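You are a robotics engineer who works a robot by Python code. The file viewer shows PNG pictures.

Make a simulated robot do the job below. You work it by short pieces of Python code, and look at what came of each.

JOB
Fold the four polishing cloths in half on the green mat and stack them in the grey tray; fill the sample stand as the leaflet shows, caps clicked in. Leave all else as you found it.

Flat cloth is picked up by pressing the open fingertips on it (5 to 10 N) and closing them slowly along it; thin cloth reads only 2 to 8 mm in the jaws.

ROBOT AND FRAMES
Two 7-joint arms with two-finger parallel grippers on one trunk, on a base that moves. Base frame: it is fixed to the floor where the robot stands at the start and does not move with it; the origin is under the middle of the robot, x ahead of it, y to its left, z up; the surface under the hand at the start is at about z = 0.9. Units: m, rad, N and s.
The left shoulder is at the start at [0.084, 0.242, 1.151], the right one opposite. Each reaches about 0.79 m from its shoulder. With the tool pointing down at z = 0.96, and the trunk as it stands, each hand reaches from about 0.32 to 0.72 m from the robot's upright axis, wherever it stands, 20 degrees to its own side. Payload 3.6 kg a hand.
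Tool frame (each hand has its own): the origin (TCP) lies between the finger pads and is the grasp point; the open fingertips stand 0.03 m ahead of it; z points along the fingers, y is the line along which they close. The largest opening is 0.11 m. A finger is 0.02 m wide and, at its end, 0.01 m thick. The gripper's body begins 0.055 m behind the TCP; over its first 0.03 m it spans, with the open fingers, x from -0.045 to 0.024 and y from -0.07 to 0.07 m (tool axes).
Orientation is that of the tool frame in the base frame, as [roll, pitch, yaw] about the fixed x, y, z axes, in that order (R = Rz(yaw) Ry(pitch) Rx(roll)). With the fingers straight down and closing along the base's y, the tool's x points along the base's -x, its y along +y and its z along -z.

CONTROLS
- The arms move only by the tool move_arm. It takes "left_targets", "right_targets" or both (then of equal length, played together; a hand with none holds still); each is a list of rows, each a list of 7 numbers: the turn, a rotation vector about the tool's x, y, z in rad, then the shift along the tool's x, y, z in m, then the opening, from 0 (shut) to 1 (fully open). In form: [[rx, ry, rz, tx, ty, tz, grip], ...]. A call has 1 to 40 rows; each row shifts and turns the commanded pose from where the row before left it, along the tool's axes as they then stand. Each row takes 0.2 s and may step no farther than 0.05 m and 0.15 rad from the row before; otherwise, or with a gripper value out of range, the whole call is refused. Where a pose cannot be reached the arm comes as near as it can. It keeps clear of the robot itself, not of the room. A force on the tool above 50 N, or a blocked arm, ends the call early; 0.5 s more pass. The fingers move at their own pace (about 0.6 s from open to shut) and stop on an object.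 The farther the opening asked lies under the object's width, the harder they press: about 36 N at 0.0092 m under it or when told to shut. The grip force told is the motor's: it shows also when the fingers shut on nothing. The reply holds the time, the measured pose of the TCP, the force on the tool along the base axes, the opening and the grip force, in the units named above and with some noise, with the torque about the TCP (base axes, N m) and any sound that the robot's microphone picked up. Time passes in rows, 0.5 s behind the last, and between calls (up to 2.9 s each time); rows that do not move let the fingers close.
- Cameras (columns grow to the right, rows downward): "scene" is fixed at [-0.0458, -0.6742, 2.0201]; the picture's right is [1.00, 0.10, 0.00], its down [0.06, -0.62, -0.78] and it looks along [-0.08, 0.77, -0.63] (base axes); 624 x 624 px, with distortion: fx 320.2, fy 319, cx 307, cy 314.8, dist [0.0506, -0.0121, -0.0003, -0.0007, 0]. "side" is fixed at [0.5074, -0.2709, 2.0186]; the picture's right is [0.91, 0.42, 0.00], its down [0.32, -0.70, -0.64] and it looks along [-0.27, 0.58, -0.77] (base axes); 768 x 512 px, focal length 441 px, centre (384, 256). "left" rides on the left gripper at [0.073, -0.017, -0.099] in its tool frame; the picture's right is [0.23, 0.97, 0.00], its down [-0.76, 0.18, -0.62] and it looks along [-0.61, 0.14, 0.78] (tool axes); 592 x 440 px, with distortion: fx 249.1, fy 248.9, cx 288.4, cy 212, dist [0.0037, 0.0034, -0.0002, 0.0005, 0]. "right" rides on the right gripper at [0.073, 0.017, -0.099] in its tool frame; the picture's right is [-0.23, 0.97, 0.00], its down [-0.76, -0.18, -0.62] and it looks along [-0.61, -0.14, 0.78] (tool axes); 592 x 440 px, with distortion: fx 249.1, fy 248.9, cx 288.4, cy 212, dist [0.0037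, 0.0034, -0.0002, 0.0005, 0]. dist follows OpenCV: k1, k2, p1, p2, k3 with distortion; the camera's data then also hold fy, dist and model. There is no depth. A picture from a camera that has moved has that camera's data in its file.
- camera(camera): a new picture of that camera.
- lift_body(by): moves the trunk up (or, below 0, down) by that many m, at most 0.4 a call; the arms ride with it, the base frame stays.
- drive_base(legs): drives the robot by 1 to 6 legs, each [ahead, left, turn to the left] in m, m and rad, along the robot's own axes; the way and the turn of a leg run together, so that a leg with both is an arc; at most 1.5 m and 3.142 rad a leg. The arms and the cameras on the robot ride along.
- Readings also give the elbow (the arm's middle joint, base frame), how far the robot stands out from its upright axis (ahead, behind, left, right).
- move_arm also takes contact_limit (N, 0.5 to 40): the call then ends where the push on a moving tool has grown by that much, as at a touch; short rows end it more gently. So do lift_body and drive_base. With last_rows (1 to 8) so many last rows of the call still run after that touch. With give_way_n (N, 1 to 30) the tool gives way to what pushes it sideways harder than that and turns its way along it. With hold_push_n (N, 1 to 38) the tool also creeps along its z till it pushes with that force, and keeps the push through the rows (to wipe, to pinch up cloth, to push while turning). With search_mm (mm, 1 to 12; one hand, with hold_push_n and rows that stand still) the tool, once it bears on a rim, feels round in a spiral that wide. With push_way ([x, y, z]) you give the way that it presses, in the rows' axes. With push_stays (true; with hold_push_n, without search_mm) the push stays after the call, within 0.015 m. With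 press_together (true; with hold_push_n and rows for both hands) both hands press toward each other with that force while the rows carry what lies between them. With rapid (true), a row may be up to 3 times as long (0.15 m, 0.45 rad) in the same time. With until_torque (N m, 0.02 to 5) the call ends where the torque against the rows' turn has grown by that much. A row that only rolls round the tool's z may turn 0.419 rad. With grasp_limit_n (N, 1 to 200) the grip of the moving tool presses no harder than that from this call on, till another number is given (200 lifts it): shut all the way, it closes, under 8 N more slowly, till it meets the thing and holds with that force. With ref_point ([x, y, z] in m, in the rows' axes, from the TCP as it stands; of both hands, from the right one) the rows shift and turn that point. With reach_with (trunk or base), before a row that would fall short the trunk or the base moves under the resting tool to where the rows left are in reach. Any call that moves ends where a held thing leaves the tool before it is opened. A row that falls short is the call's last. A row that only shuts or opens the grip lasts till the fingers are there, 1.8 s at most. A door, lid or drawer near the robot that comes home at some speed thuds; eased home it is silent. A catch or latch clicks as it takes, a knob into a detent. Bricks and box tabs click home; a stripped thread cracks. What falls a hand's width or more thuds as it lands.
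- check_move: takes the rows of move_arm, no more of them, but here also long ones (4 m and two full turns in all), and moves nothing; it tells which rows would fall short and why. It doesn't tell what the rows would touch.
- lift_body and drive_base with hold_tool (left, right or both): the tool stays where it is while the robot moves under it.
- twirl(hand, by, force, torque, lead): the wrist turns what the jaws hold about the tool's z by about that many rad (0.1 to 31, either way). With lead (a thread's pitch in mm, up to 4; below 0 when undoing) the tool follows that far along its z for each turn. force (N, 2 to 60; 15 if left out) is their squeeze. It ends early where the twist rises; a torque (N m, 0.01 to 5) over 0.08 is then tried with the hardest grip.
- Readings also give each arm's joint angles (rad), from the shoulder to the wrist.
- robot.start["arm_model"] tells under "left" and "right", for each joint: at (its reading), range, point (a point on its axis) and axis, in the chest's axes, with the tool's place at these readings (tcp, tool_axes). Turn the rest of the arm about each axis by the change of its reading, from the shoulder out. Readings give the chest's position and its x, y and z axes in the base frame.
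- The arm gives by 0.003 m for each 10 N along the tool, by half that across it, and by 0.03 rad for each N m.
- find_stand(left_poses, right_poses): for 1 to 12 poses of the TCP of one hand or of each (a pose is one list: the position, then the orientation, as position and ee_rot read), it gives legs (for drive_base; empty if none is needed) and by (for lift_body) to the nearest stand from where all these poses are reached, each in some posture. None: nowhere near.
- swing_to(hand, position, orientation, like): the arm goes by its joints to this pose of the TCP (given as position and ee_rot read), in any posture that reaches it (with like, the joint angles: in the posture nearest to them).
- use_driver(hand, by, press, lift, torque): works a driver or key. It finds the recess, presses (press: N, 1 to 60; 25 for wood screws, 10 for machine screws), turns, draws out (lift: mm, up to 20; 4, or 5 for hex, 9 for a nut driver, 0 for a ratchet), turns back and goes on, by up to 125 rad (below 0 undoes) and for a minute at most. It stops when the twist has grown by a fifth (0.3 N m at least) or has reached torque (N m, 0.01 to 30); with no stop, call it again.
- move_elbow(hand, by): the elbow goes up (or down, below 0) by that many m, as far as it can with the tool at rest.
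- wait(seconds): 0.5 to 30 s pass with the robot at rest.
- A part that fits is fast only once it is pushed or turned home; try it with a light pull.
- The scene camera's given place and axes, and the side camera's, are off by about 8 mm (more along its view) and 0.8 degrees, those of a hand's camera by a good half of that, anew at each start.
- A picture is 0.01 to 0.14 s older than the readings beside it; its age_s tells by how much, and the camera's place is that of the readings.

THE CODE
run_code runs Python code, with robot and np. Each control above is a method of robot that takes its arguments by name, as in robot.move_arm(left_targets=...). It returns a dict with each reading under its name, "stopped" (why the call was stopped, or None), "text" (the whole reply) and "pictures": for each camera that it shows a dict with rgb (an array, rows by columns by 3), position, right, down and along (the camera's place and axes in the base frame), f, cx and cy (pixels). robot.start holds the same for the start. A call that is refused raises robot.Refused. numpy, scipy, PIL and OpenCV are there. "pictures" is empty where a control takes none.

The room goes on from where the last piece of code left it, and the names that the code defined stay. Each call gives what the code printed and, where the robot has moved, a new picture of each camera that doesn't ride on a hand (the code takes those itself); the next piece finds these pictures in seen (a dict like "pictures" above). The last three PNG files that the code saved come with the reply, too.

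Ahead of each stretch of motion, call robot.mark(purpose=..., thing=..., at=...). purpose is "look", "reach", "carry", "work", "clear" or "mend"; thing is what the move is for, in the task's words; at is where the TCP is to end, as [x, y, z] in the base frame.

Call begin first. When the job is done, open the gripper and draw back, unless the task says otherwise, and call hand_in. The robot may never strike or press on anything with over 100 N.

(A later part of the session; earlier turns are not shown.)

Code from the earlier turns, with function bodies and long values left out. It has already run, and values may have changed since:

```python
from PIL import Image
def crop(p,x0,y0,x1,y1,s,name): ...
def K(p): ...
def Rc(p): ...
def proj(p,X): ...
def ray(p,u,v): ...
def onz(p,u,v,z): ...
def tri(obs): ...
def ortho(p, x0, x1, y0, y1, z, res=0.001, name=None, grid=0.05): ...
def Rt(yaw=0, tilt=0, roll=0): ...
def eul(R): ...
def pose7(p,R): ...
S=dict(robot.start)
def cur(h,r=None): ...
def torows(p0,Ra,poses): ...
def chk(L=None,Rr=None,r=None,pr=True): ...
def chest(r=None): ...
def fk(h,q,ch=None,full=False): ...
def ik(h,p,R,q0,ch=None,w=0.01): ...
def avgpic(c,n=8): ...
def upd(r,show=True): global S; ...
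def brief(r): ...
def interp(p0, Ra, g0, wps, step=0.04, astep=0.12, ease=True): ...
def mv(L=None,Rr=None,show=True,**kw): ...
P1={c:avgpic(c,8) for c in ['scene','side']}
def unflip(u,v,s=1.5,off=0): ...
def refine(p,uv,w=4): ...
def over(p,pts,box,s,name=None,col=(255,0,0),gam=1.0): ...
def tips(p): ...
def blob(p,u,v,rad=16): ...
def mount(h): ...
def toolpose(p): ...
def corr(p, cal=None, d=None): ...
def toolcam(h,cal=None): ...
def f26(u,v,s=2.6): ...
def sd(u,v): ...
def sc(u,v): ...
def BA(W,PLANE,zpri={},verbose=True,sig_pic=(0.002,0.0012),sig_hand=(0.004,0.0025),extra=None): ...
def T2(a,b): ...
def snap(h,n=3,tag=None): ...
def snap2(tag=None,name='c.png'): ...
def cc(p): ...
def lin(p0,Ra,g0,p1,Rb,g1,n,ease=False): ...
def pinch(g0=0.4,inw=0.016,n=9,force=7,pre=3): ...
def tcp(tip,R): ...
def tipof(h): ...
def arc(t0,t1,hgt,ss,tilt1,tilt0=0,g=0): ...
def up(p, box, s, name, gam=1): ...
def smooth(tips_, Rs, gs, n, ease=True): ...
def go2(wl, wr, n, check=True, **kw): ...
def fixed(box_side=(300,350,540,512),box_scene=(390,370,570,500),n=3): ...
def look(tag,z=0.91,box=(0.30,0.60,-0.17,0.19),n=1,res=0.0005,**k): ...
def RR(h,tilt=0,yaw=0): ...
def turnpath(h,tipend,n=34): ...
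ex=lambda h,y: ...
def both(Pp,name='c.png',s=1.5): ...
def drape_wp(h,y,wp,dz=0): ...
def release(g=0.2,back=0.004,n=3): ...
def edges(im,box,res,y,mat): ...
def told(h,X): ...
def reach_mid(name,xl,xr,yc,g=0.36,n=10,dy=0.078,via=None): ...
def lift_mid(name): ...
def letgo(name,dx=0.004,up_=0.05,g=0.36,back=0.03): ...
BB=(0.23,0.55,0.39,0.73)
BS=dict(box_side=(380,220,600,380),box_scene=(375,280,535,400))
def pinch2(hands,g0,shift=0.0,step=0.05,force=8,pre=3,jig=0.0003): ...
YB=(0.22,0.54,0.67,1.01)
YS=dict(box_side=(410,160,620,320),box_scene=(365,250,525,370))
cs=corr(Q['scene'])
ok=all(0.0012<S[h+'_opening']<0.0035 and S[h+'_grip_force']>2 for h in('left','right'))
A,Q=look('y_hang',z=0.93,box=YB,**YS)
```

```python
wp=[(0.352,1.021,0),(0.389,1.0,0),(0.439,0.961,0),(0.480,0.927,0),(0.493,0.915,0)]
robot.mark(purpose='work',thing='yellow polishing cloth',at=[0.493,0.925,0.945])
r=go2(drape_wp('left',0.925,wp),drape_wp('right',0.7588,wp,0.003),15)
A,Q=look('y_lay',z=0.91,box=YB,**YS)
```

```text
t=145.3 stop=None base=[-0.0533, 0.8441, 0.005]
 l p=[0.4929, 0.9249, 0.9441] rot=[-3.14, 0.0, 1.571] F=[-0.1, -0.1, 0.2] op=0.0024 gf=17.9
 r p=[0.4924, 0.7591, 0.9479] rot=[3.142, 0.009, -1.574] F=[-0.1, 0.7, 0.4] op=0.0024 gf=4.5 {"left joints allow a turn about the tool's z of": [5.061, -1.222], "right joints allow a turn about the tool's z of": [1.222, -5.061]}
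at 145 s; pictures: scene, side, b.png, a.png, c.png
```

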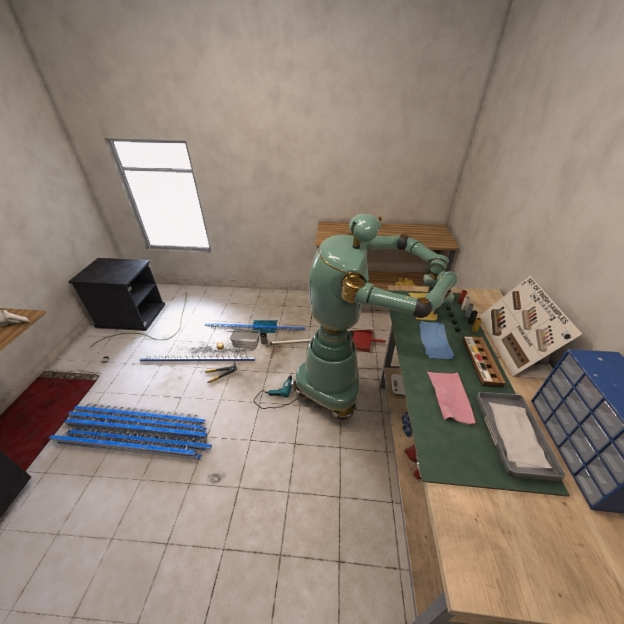

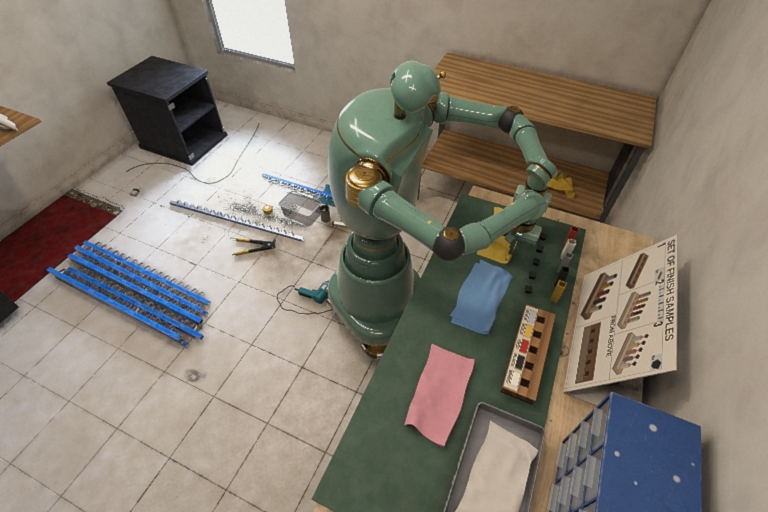

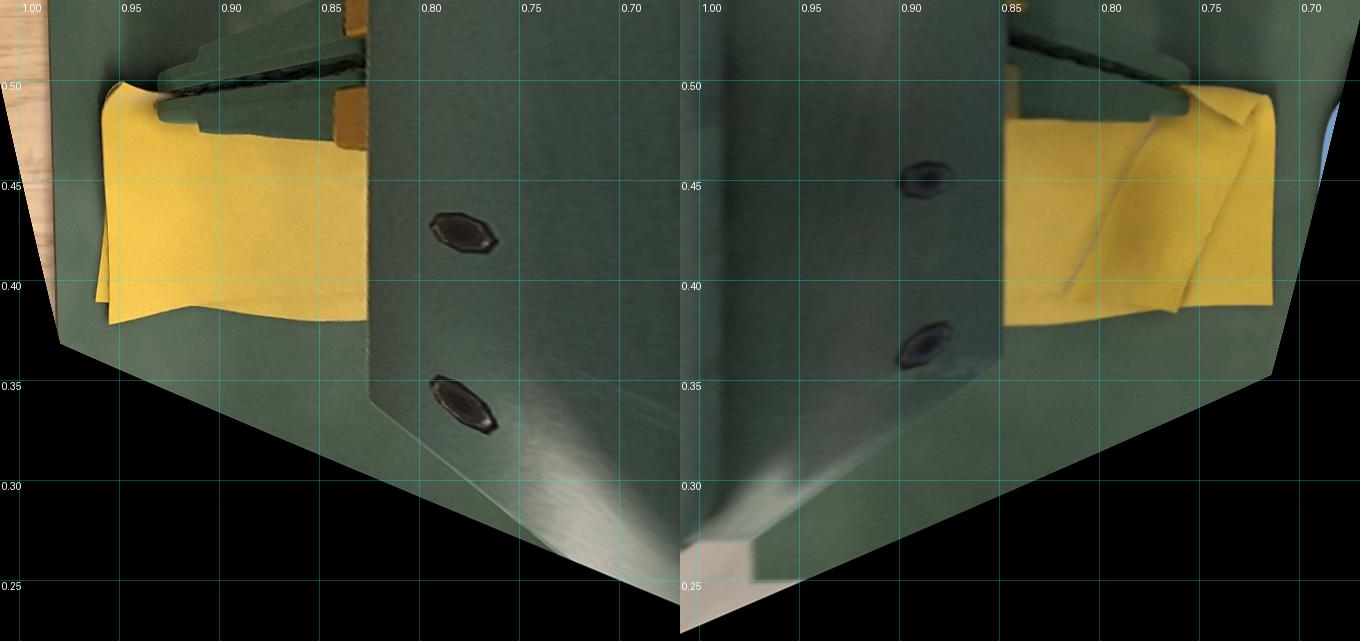

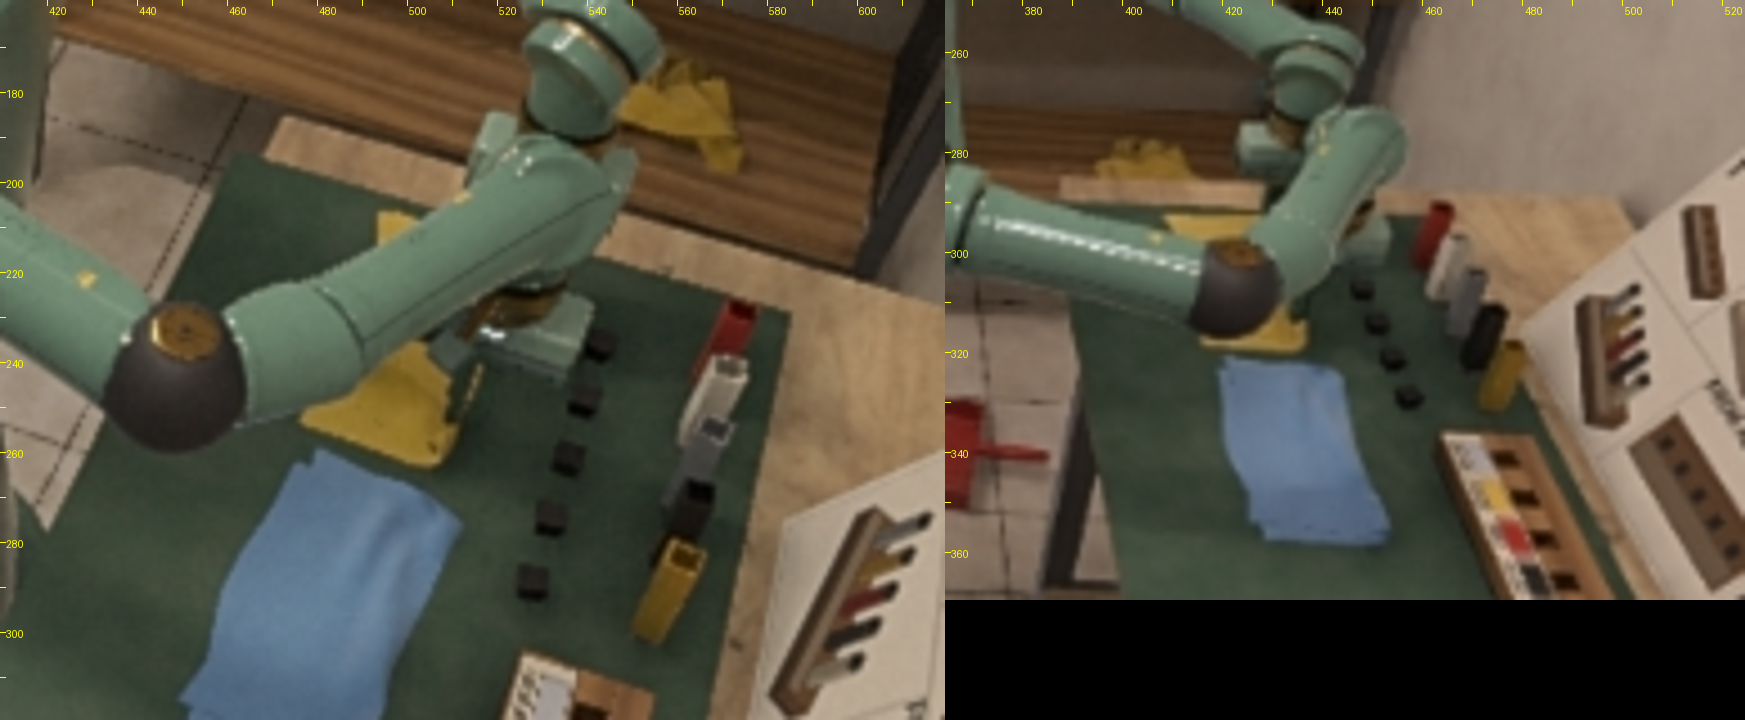

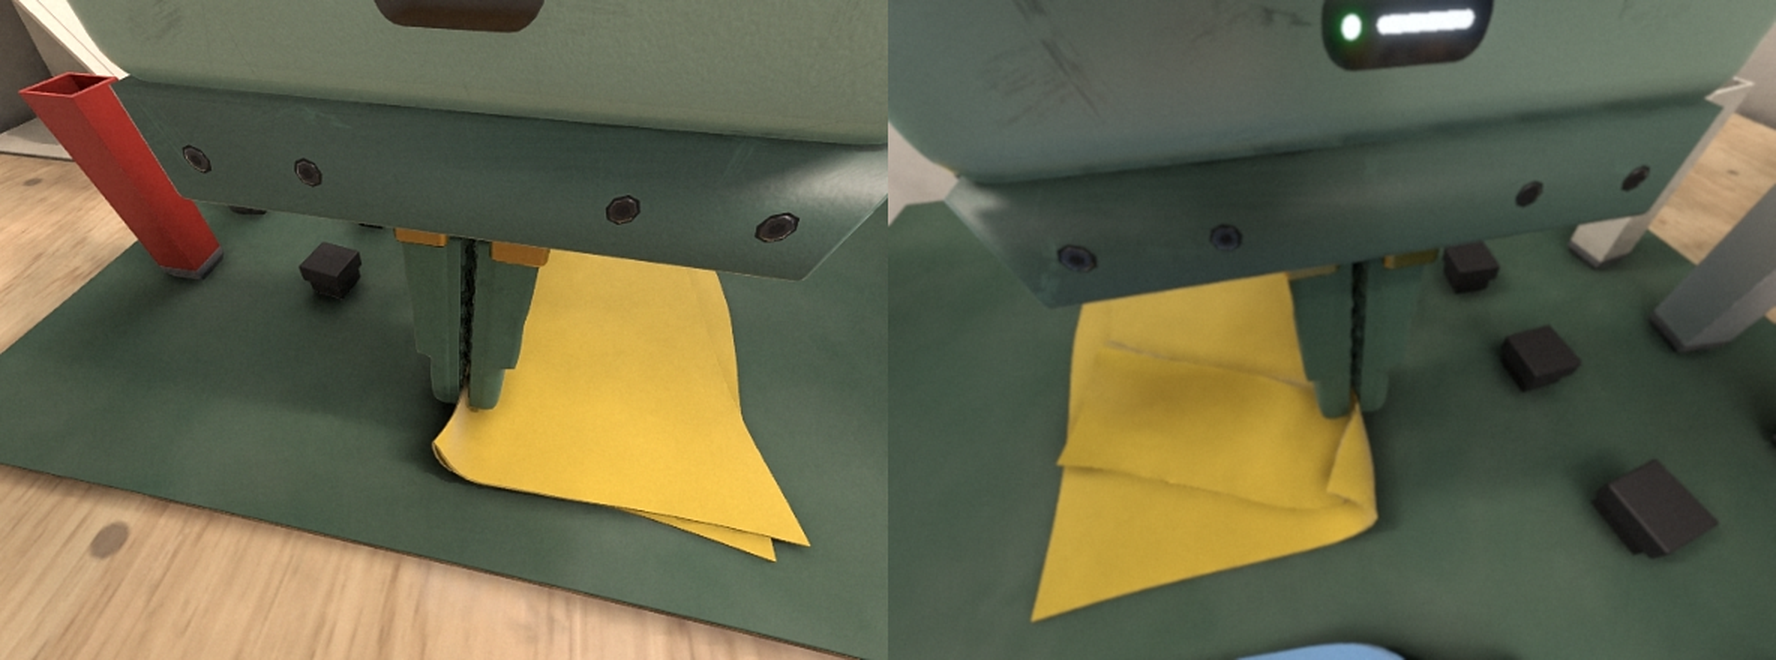

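```python
robot.mark(purpose='mend',thing='yellow polishing cloth',at=[0.405,0.772,0.958])
p,R=cur('right'); t=tipof('right')
w=lin(p,R,0.06,p+[0.004,0,0.003],R,0.24,2)+smooth([t+[0.004,0,0.003],t+[-0.002,0,0.03],[0.44,0.765,0.955],[0.405,0.772,0.935]],[R,R,RR('right'),RR('right')],[0.24,0.24,0.1,0.0],7)
r=mv(None,w)
A,Q=look('y_sm0',z=0.912,box=YB,**YS)
```

```text
t=147.4 stop=None base=[-0.0533, 0.8441, 0.005]
 l p=[0.4928, 0.9251, 0.9444] rot=[3.141, 0.0, 1.571] F=[-0.1, -0.1, 0.3] op=0.0024 gf=18.7
 r p=[0.4053, 0.772, 0.9648] rot=[3.141, -0.003, -1.569] F=[-0.1, 0.3, 0.2] op=0.0 gf=27.5 {"right joints allow a turn about the tool's z of": [1.047, -5.411]}
at 147 s; pictures: scene, side, b.png, a.png, c.png
```

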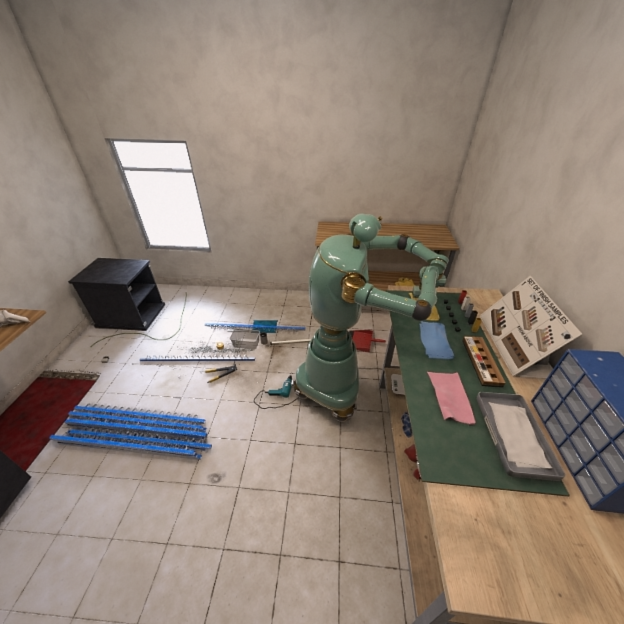

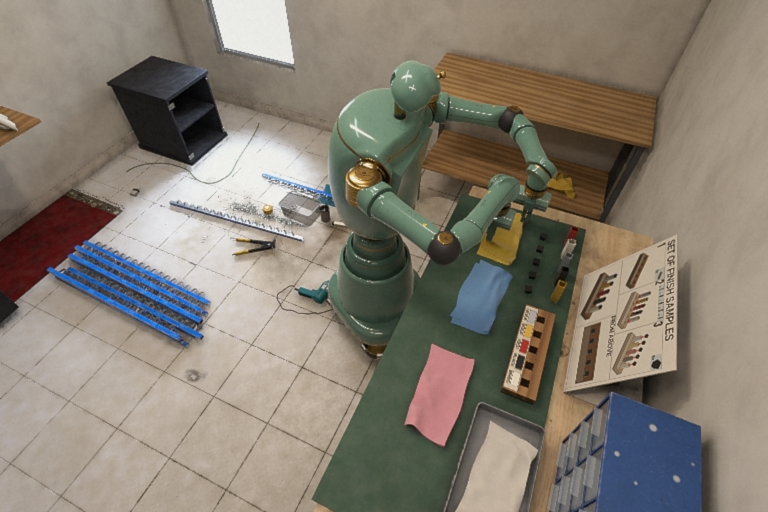

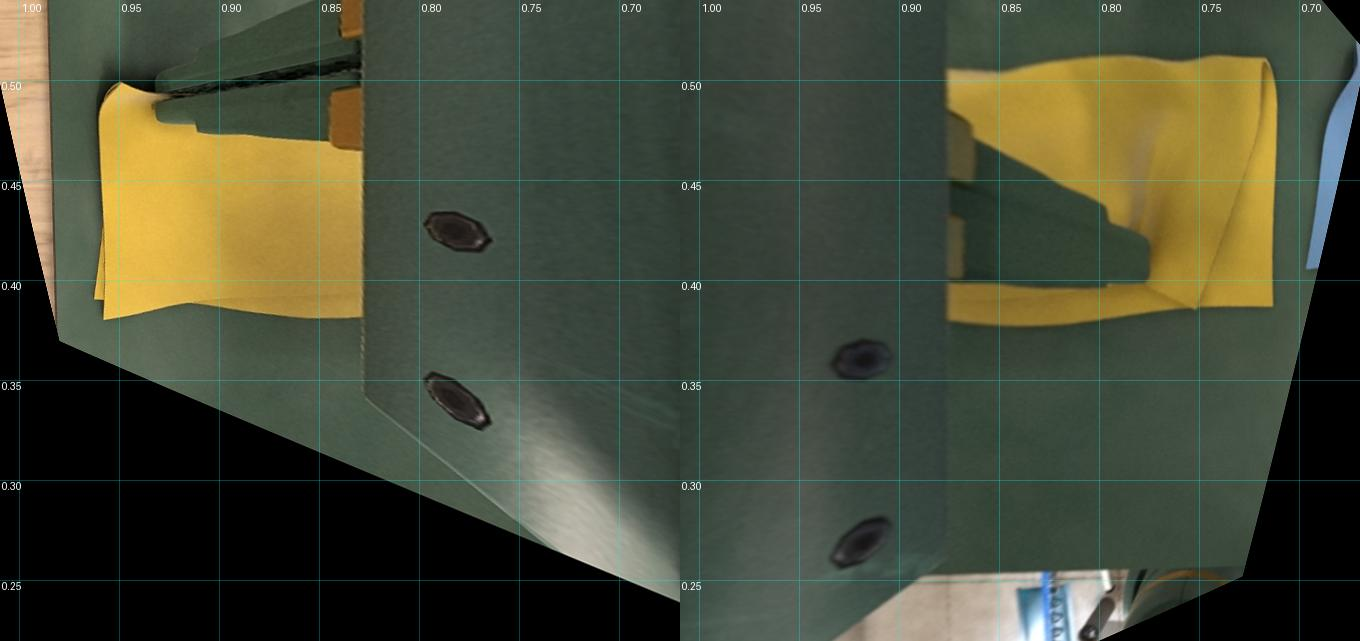

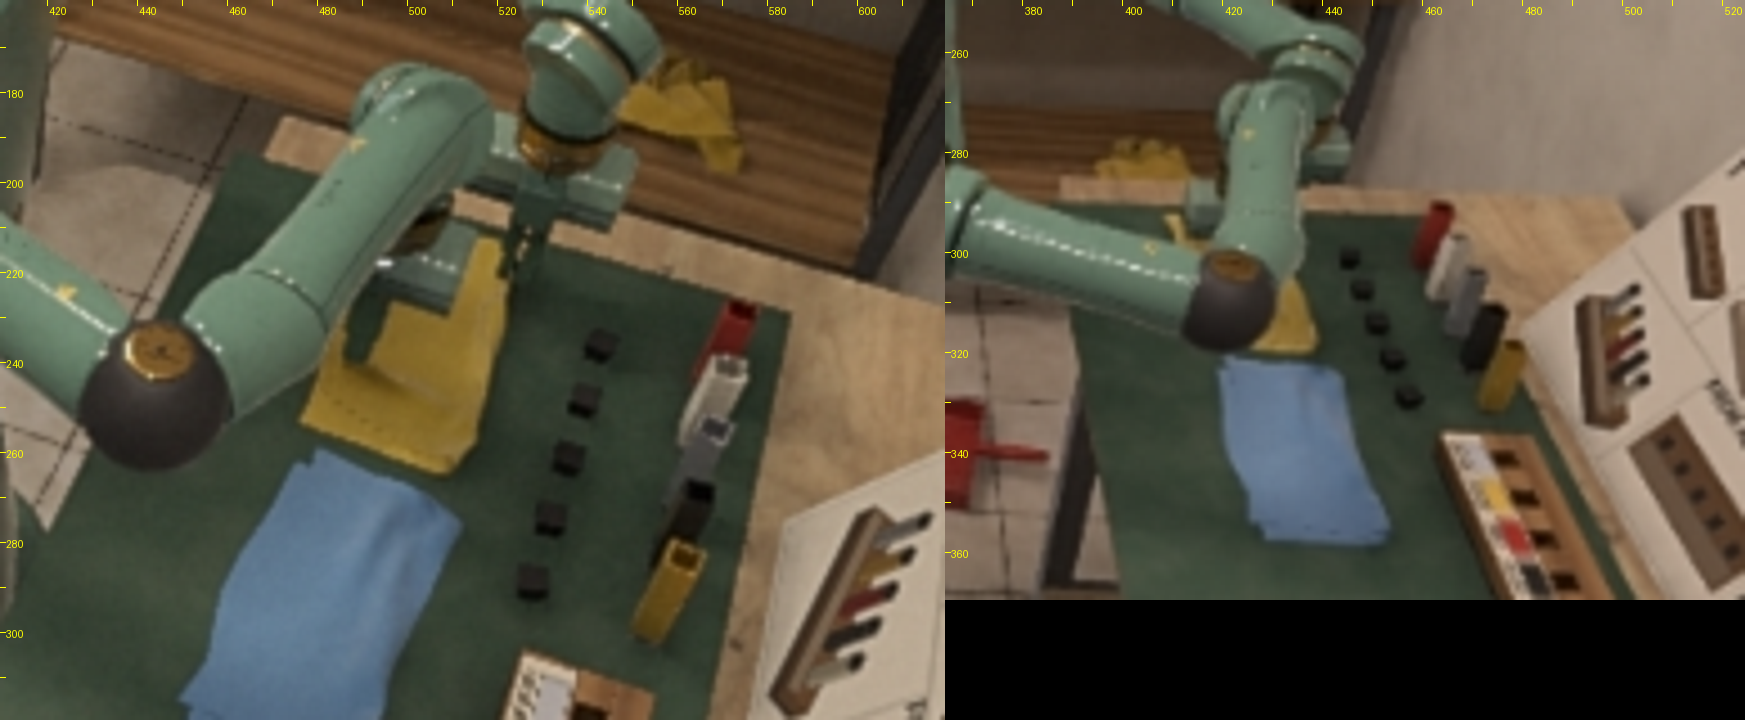

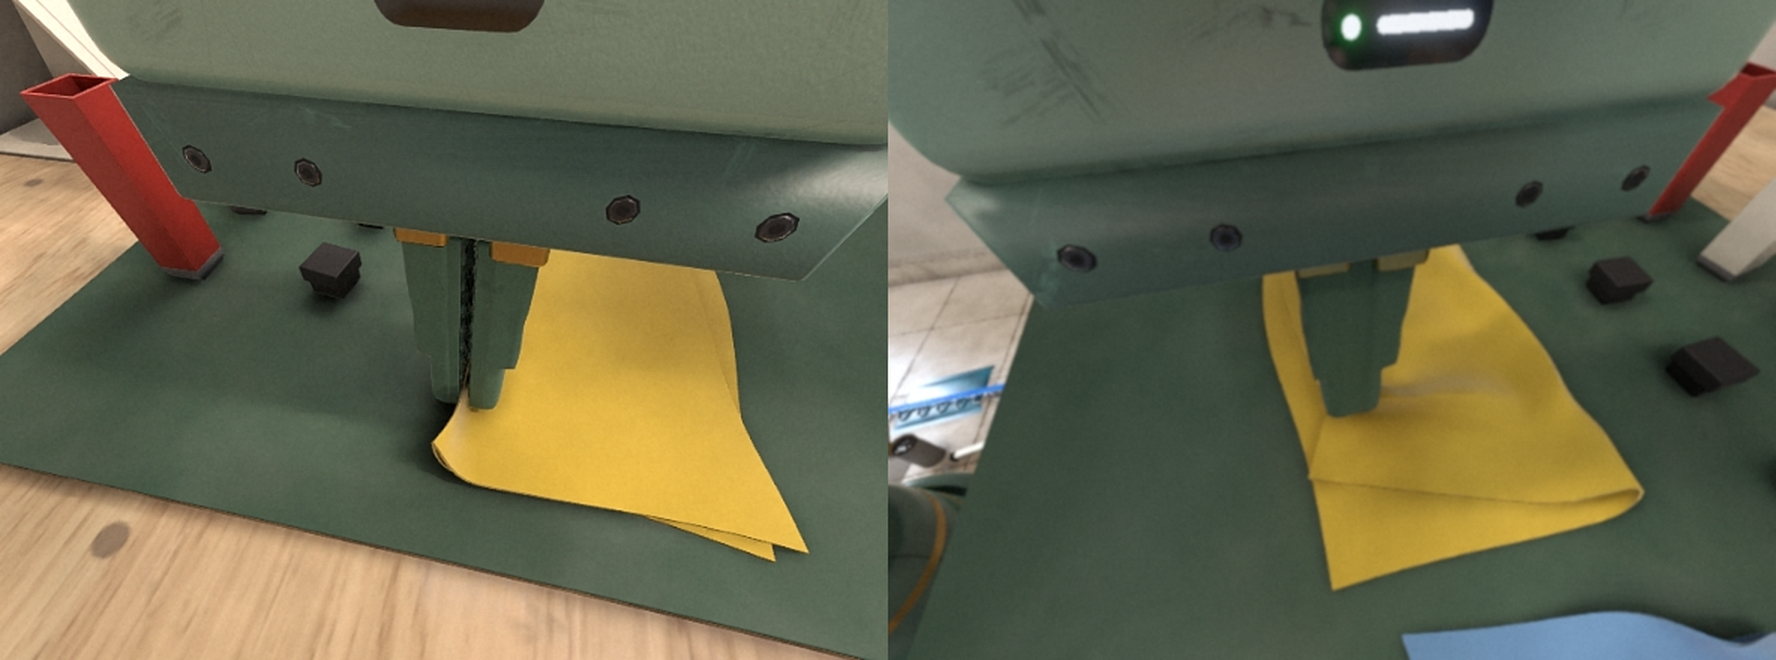

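```python
robot.mark(purpose='mend',thing='yellow polishing cloth',at=[0.400,0.722,0.942])
r=mv(None,lin(*cur('right'),0,[0.403,0.757,0.946],RR('right'),0,3,True))
r=upd(robot.move_arm(right_targets=[[0,0,0,0,0,0,0]]*2+[[0,0,0,0.005,0.0004,0,0]]*7,hold_push_n=2.5))
A,Q=look('y_sm1',z=0.912,box=YB,**YS)
```

```text
t=148.4 stop=None base=[-0.0533, 0.8441, 0.005]
 l p=[0.4928, 0.925, 0.9444] rot=[3.141, 0.0, 1.571] F=[0.0, -0.1, 0.3] op=0.0024 gf=18.8
 r p=[0.4029, 0.757, 0.946] rot=[3.14, -0.002, -1.569] F=[-0.2, 0.2, 0.0] op=0.0 gf=27.9 {"right joints allow a turn about the tool's z of": [1.047, -5.411]}
t=150.7 stop=None base=[-0.0533, 0.8441, 0.005]
 l p=[0.4927, 0.9251, 0.9445] rot=[3.141, 0.0, 1.571] F=[-0.2, -0.1, 0.3] op=0.0024 gf=18.3
 r p=[0.3999, 0.7219, 0.9425] rot=[3.138, -0.002, -1.569] F=[-0.6, 0.6, 0.6] op=0.0 gf=27.2 {"right joints allow a turn about the tool's z of": [1.047, -5.411]}
at 151 s; pictures: scene, side, b.png, a.png, c.png
```

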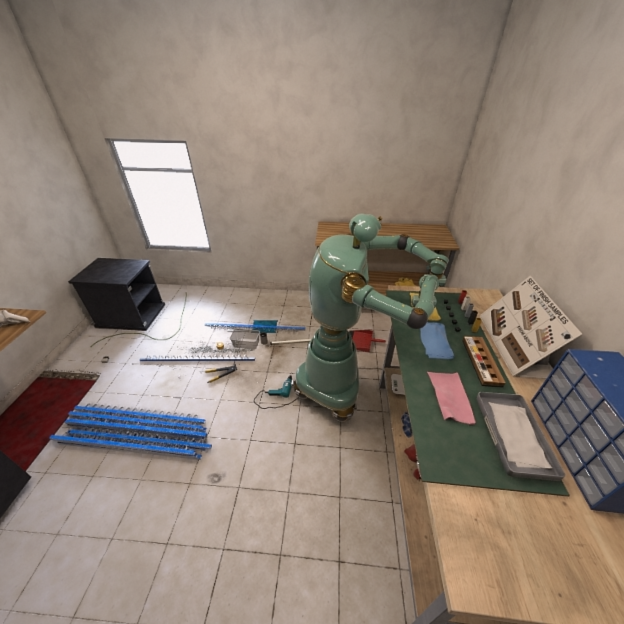

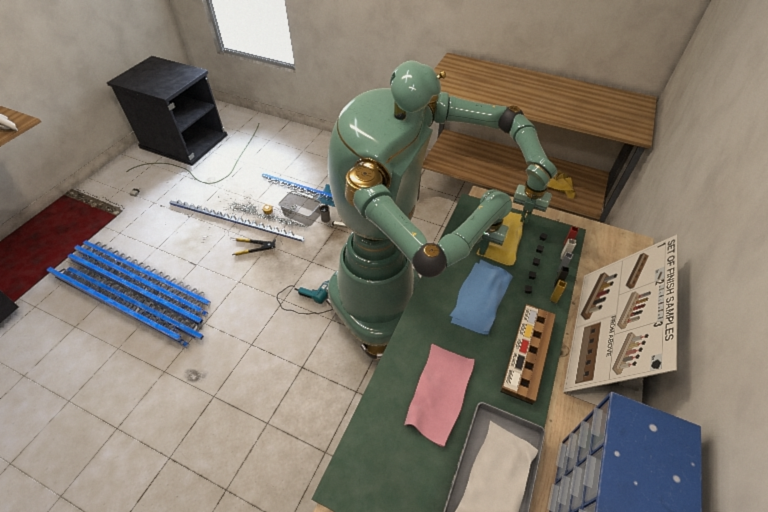

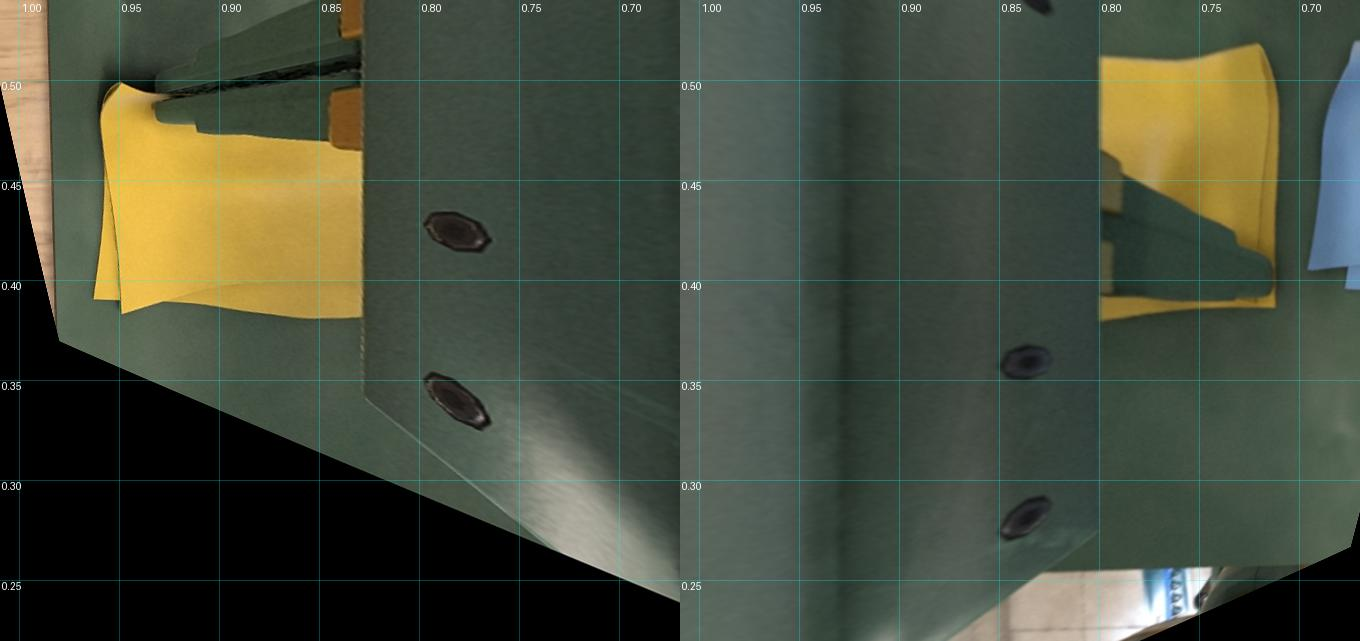

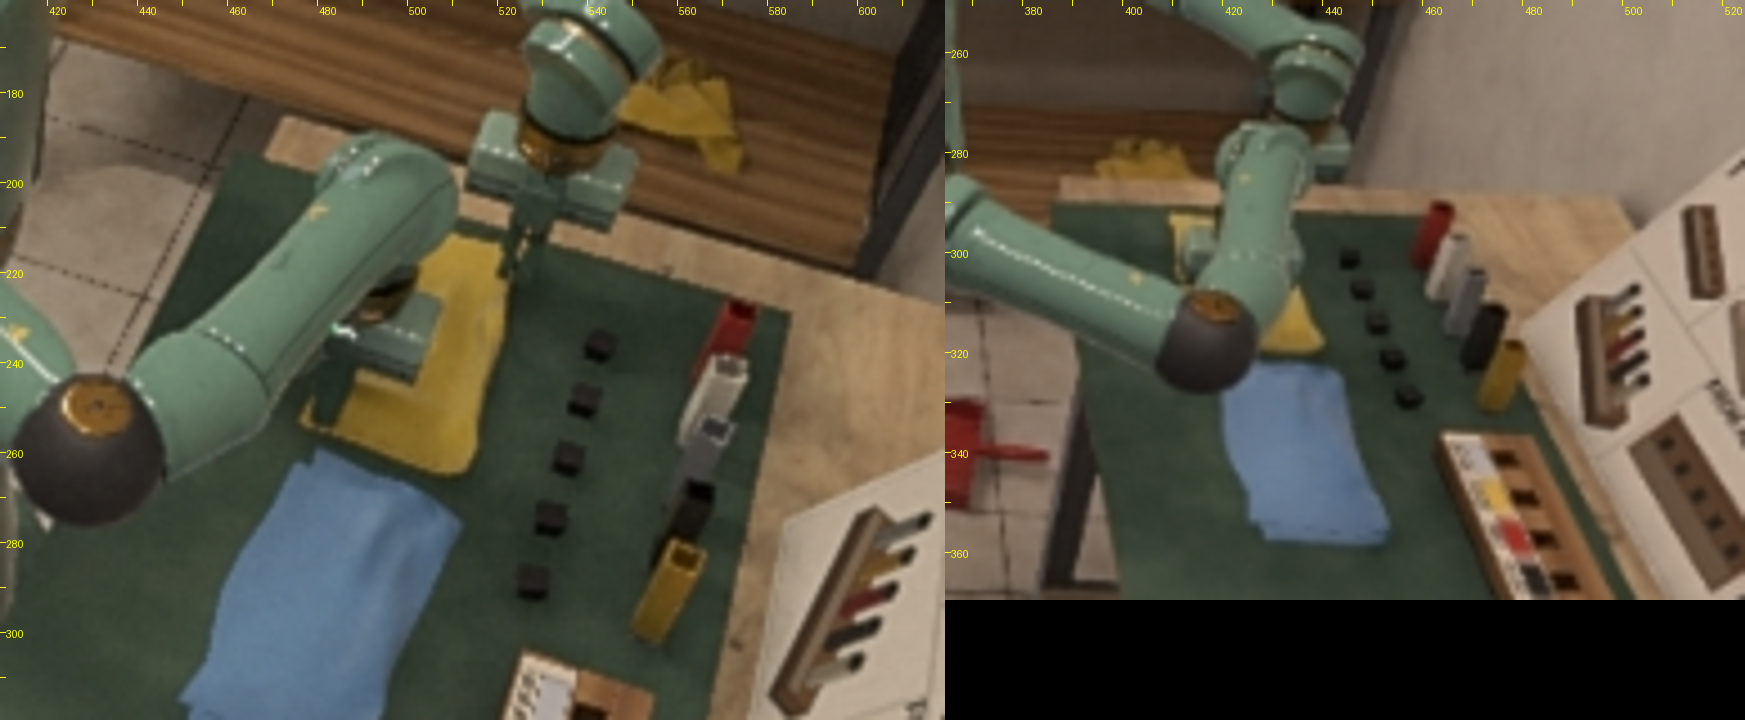

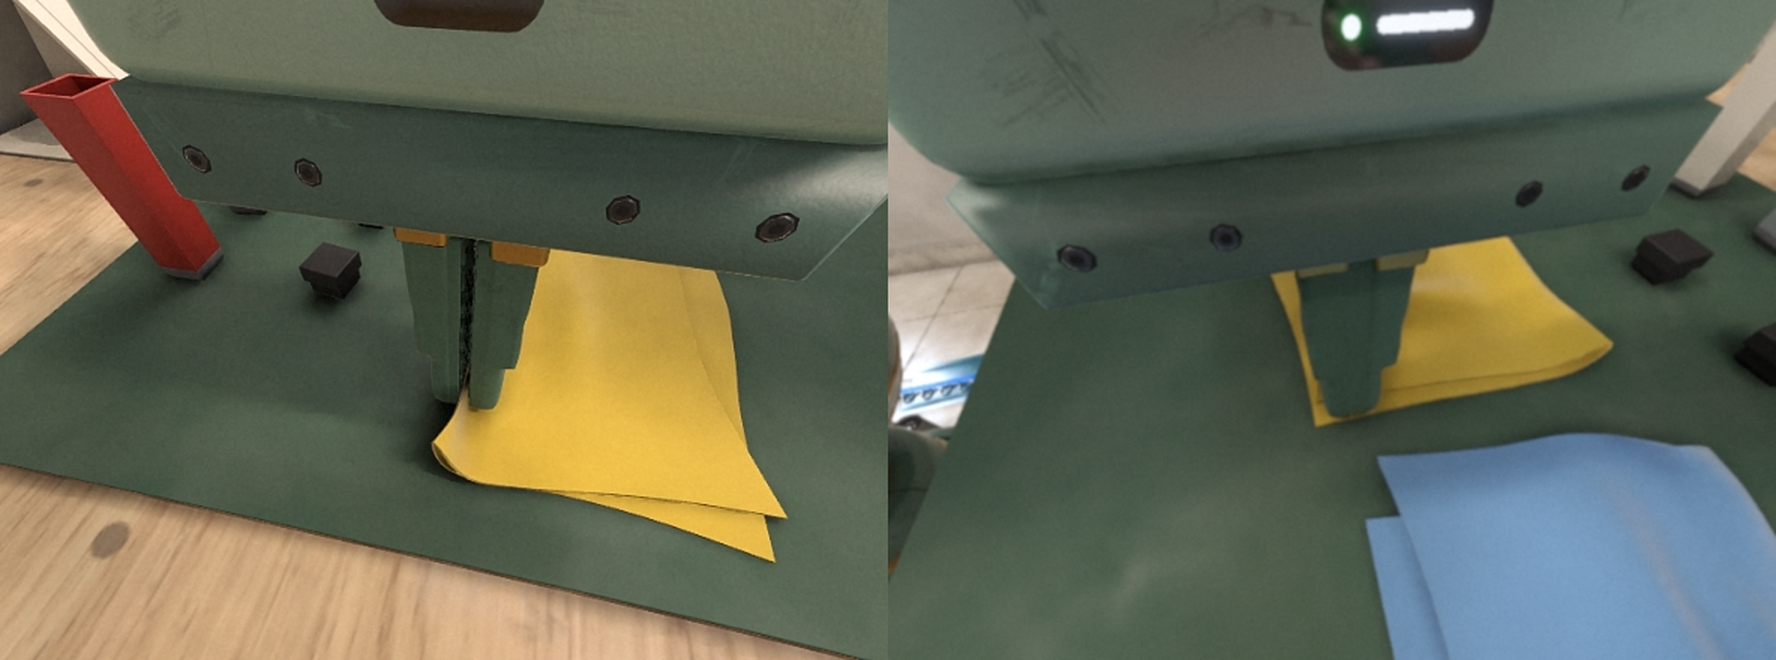

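```python
robot.mark(purpose='reach',thing='yellow polishing cloth',at=[0.502,0.921,0.965])
p,R=cur('left'); t=tipof('left')
wl=lin(p,R,0.06,p+[0.004,0,0.003],R,0.27,3)+smooth([t+[0.004,0,0.003],[0.501,0.923,0.93],[0.502,0.921,0.937]],[R,RR('left'),RR('left')],[0.27,0.3,0.3],4)
t=tipof('right')
wr=smooth([t,t+[0.005,0.001,0.02],[0.46,0.745,0.95],[0.503,0.757,0.939]],[cur('right')[1]]+[RR('right')]*3,[0,0.0,0.25,0.3],7)
r=mv(wl,wr)
A,Q=look('y_cr',z=0.914,box=YB,**YS)
```

```text
t=152.7 stop=None base=[-0.0533, 0.8441, 0.005]
 l p=[0.502, 0.9207, 0.9671] rot=[-3.14, 0.0, 1.571] F=[0.2, -0.1, 0.1] op=0.0322 gf=0.1
 r p=[0.5025, 0.7571, 0.969] rot=[-3.136, 0.002, -1.567] F=[-0.3, 0.2, -0.1] op=0.0329 gf=0.0 {"left joints allow a turn about the tool's z of": [5.061, -1.222], "right joints allow a turn about the tool's z of": [1.222, -5.061]}
at 153 s; pictures: scene, side, b.png, a.png, c.png
```

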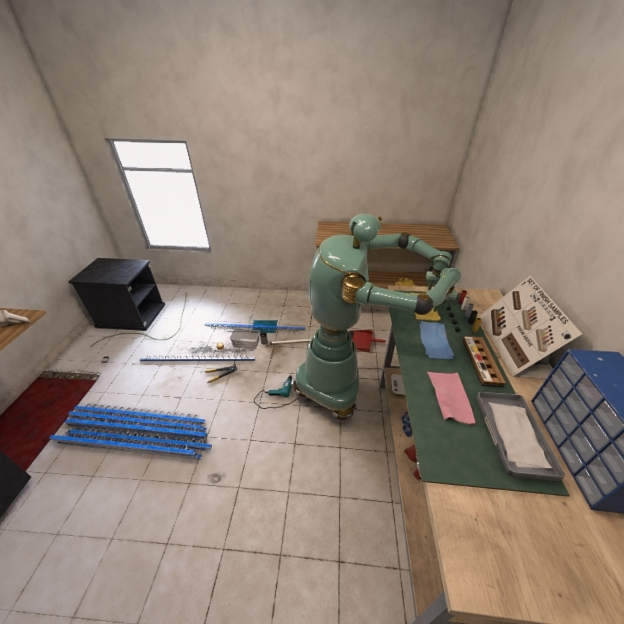

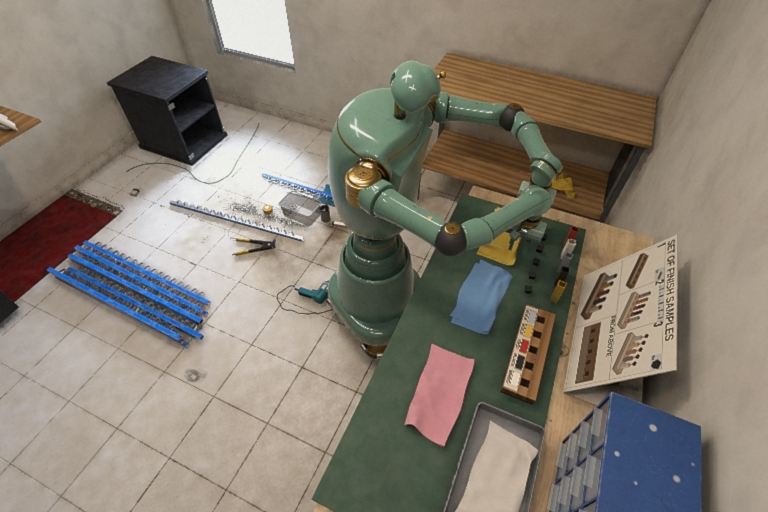

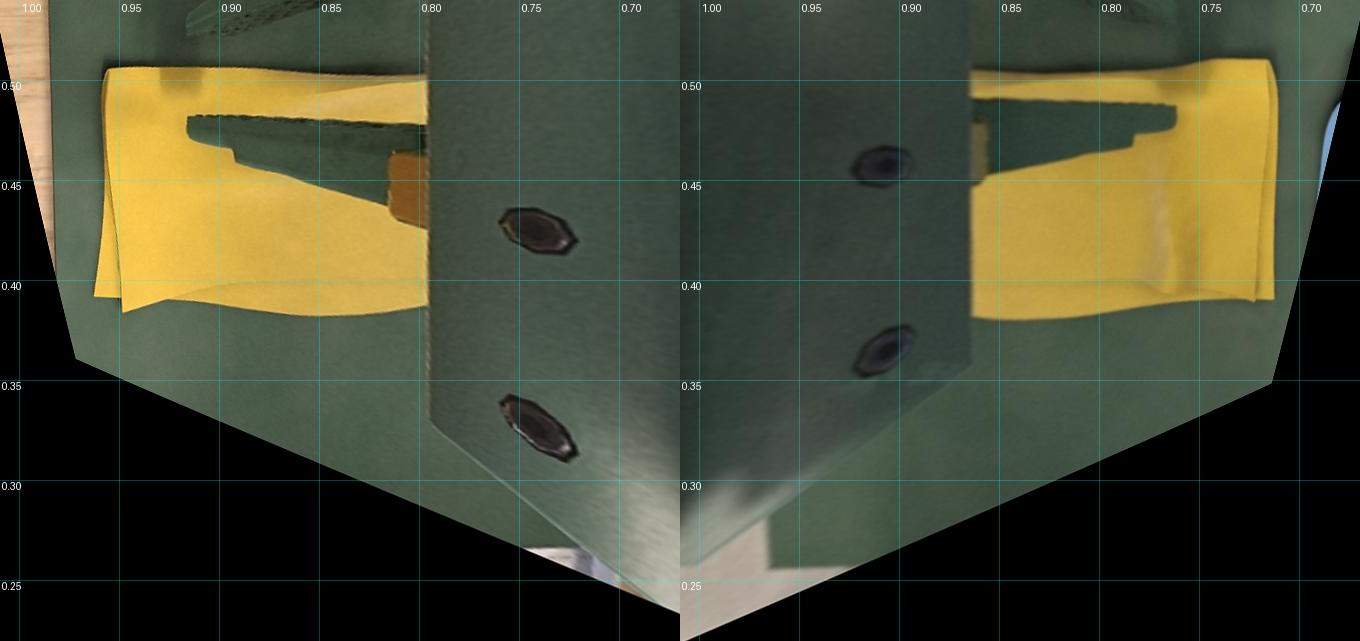

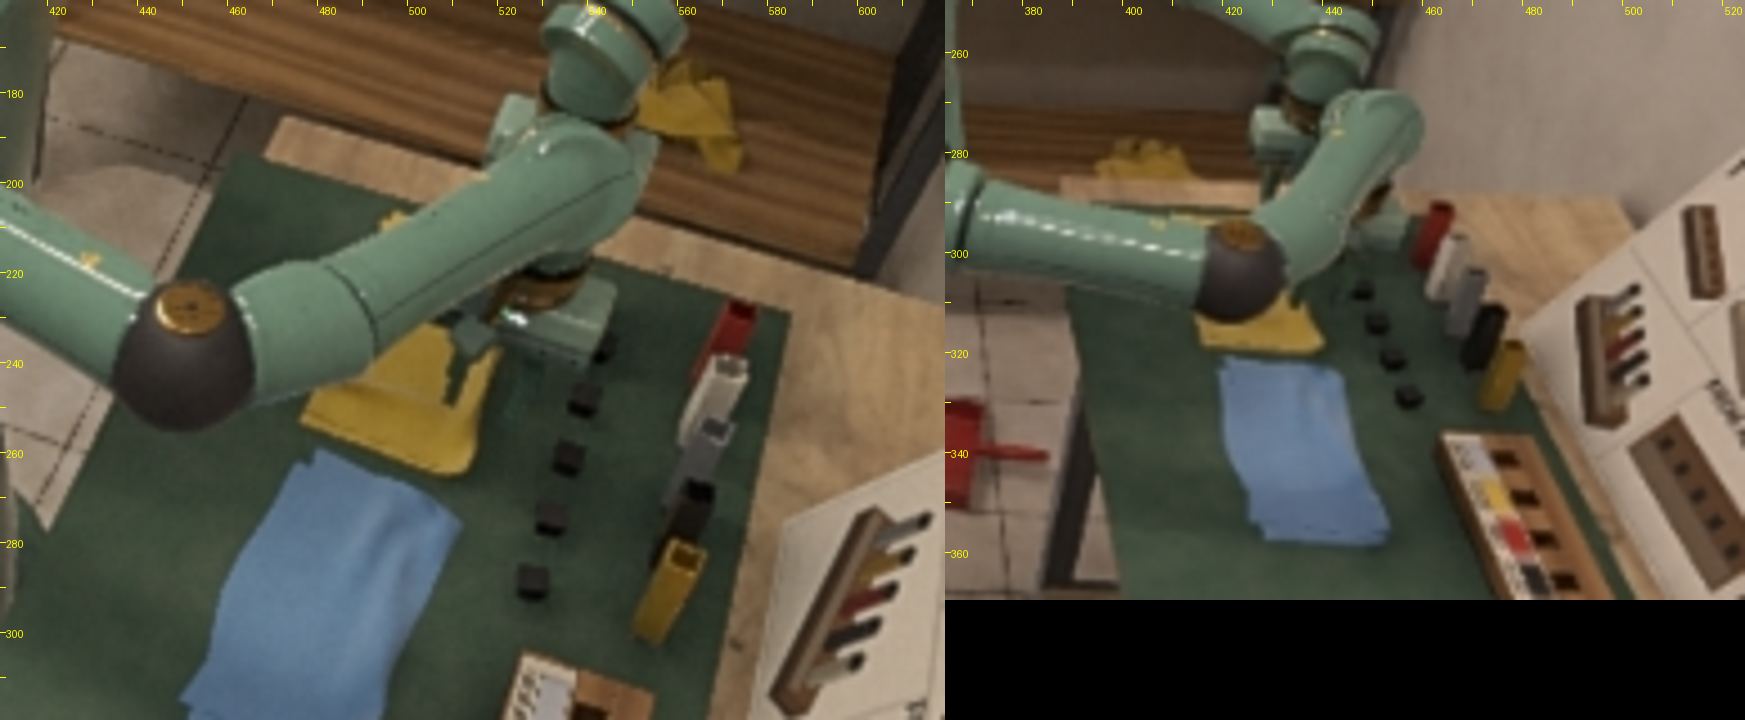

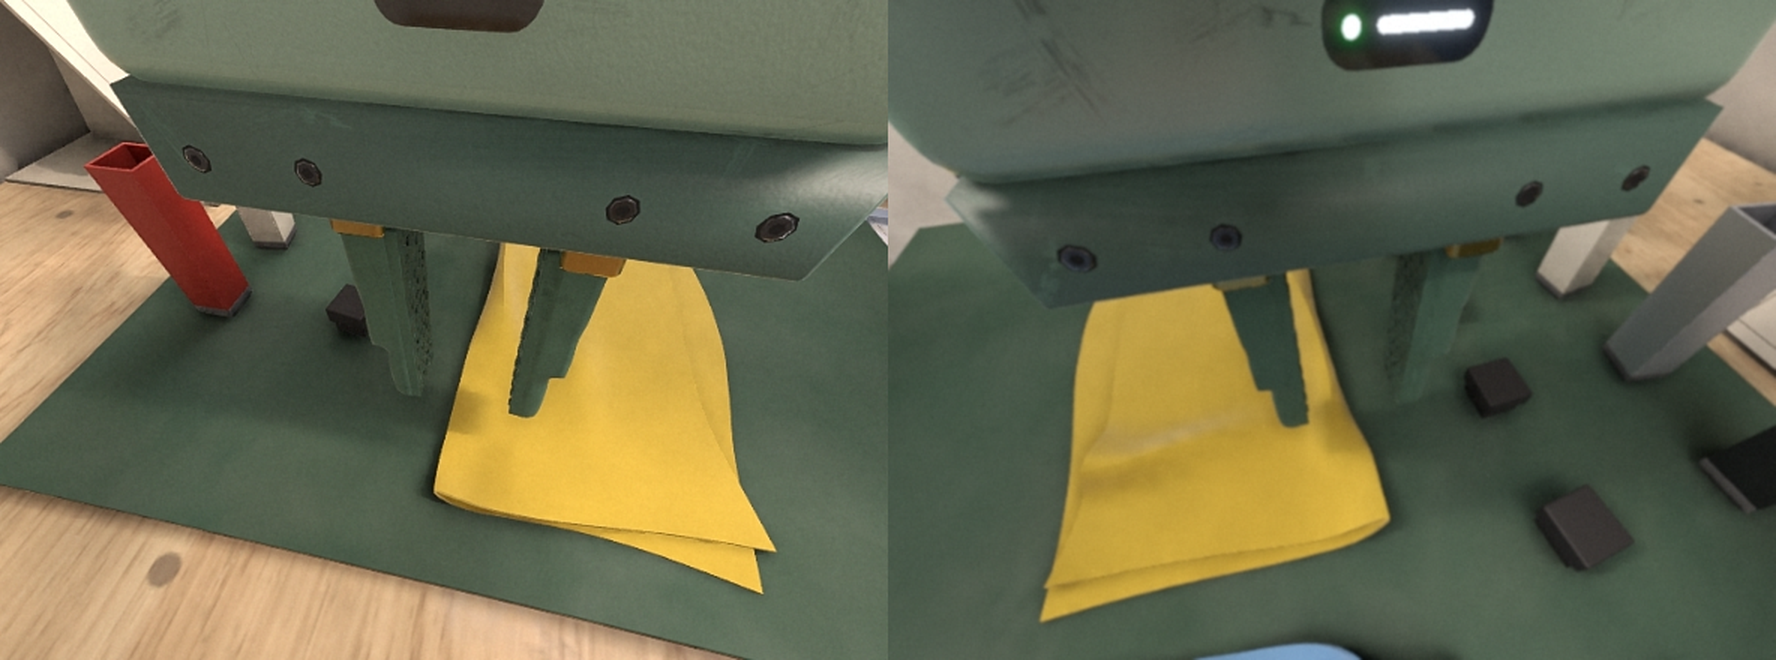

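```python
def grab_crease(name,pl,pr):
    # pl, pr: told x,y of the jaws' middles
    robot.mark(purpose='reach',thing=name,at=[pl[0],pl[1],0.943])
    mv(lin(*cur('left'),.3,[pl[0],pl[1],0.943],RR('left'),.3,2),lin(*cur('right'),.3,[pr[0],pr[1],0.946],RR('right'),.3,2),show=False)
    robot.mark(purpose='work',thing=name,at=[pl[0]-0.014,pl[1],0.938])
    r=pinch(0.3,0.014,7,7,3)
    return (not r['stopped']) and all(0.0012<r[h+'_opening']<0.0055 and r[h+'_grip_force']>6 for h in('left','right'))
def lift_crease(name):
    tl,tr=tipof('left'),tipof('right')
    robot.mark(purpose='carry',thing=name,at=[0.49,tl[1],1.10])
    w=lambda h,t,s,dz:[([t[0]-0.012,t[1]-s*0.0005,0.96+dz],RR(h),0),([0.478,t[1]-s*0.001,1.03+dz],RR(h,2),0),([0.49,t[1]-s*0.001,1.072+dz],RR(h,4),0)]
    return go2(w('left',tl,1,0),w('right',tr,-1,0.003),10)
ok=grab_crease('yellow polishing cloth',(0.5015,0.9205),(0.5008,0.7555)); print(ok)
A=snap2('y_crp','d.png')
if ok: r=lift_crease('yellow polishing cloth')
A,Q=look('y_hang2',z=0.95,box=(0.34,0.66,0.67,1.01),**YS)
```

```text
t=156.5 stop=None base=[-0.0533, 0.8441, 0.005]
 l p=[0.4892, 0.9197, 0.9385] rot=[3.133, 0.005, 1.571] F=[4.3, -2.5, 6.1] op=0.0066 gf=7.0
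 r p=[0.4883, 0.756, 0.9412] rot=[-3.135, 0.005, -1.579] F=[5.2, 1.3, 7.3] op=0.0021 gf=36.1 {'left_mean force': [4.92, -2.45, 7.02], 'right_mean force': [4.8, 1.29, 6.96], "left joints allow a turn about the tool's z of": [5.061, -1.222], "right joints allow a turn about the tool's z of": [1.222, -5.236]}
False
at 157 s; pictures: scene, side, b.png, a.png, c.png
```

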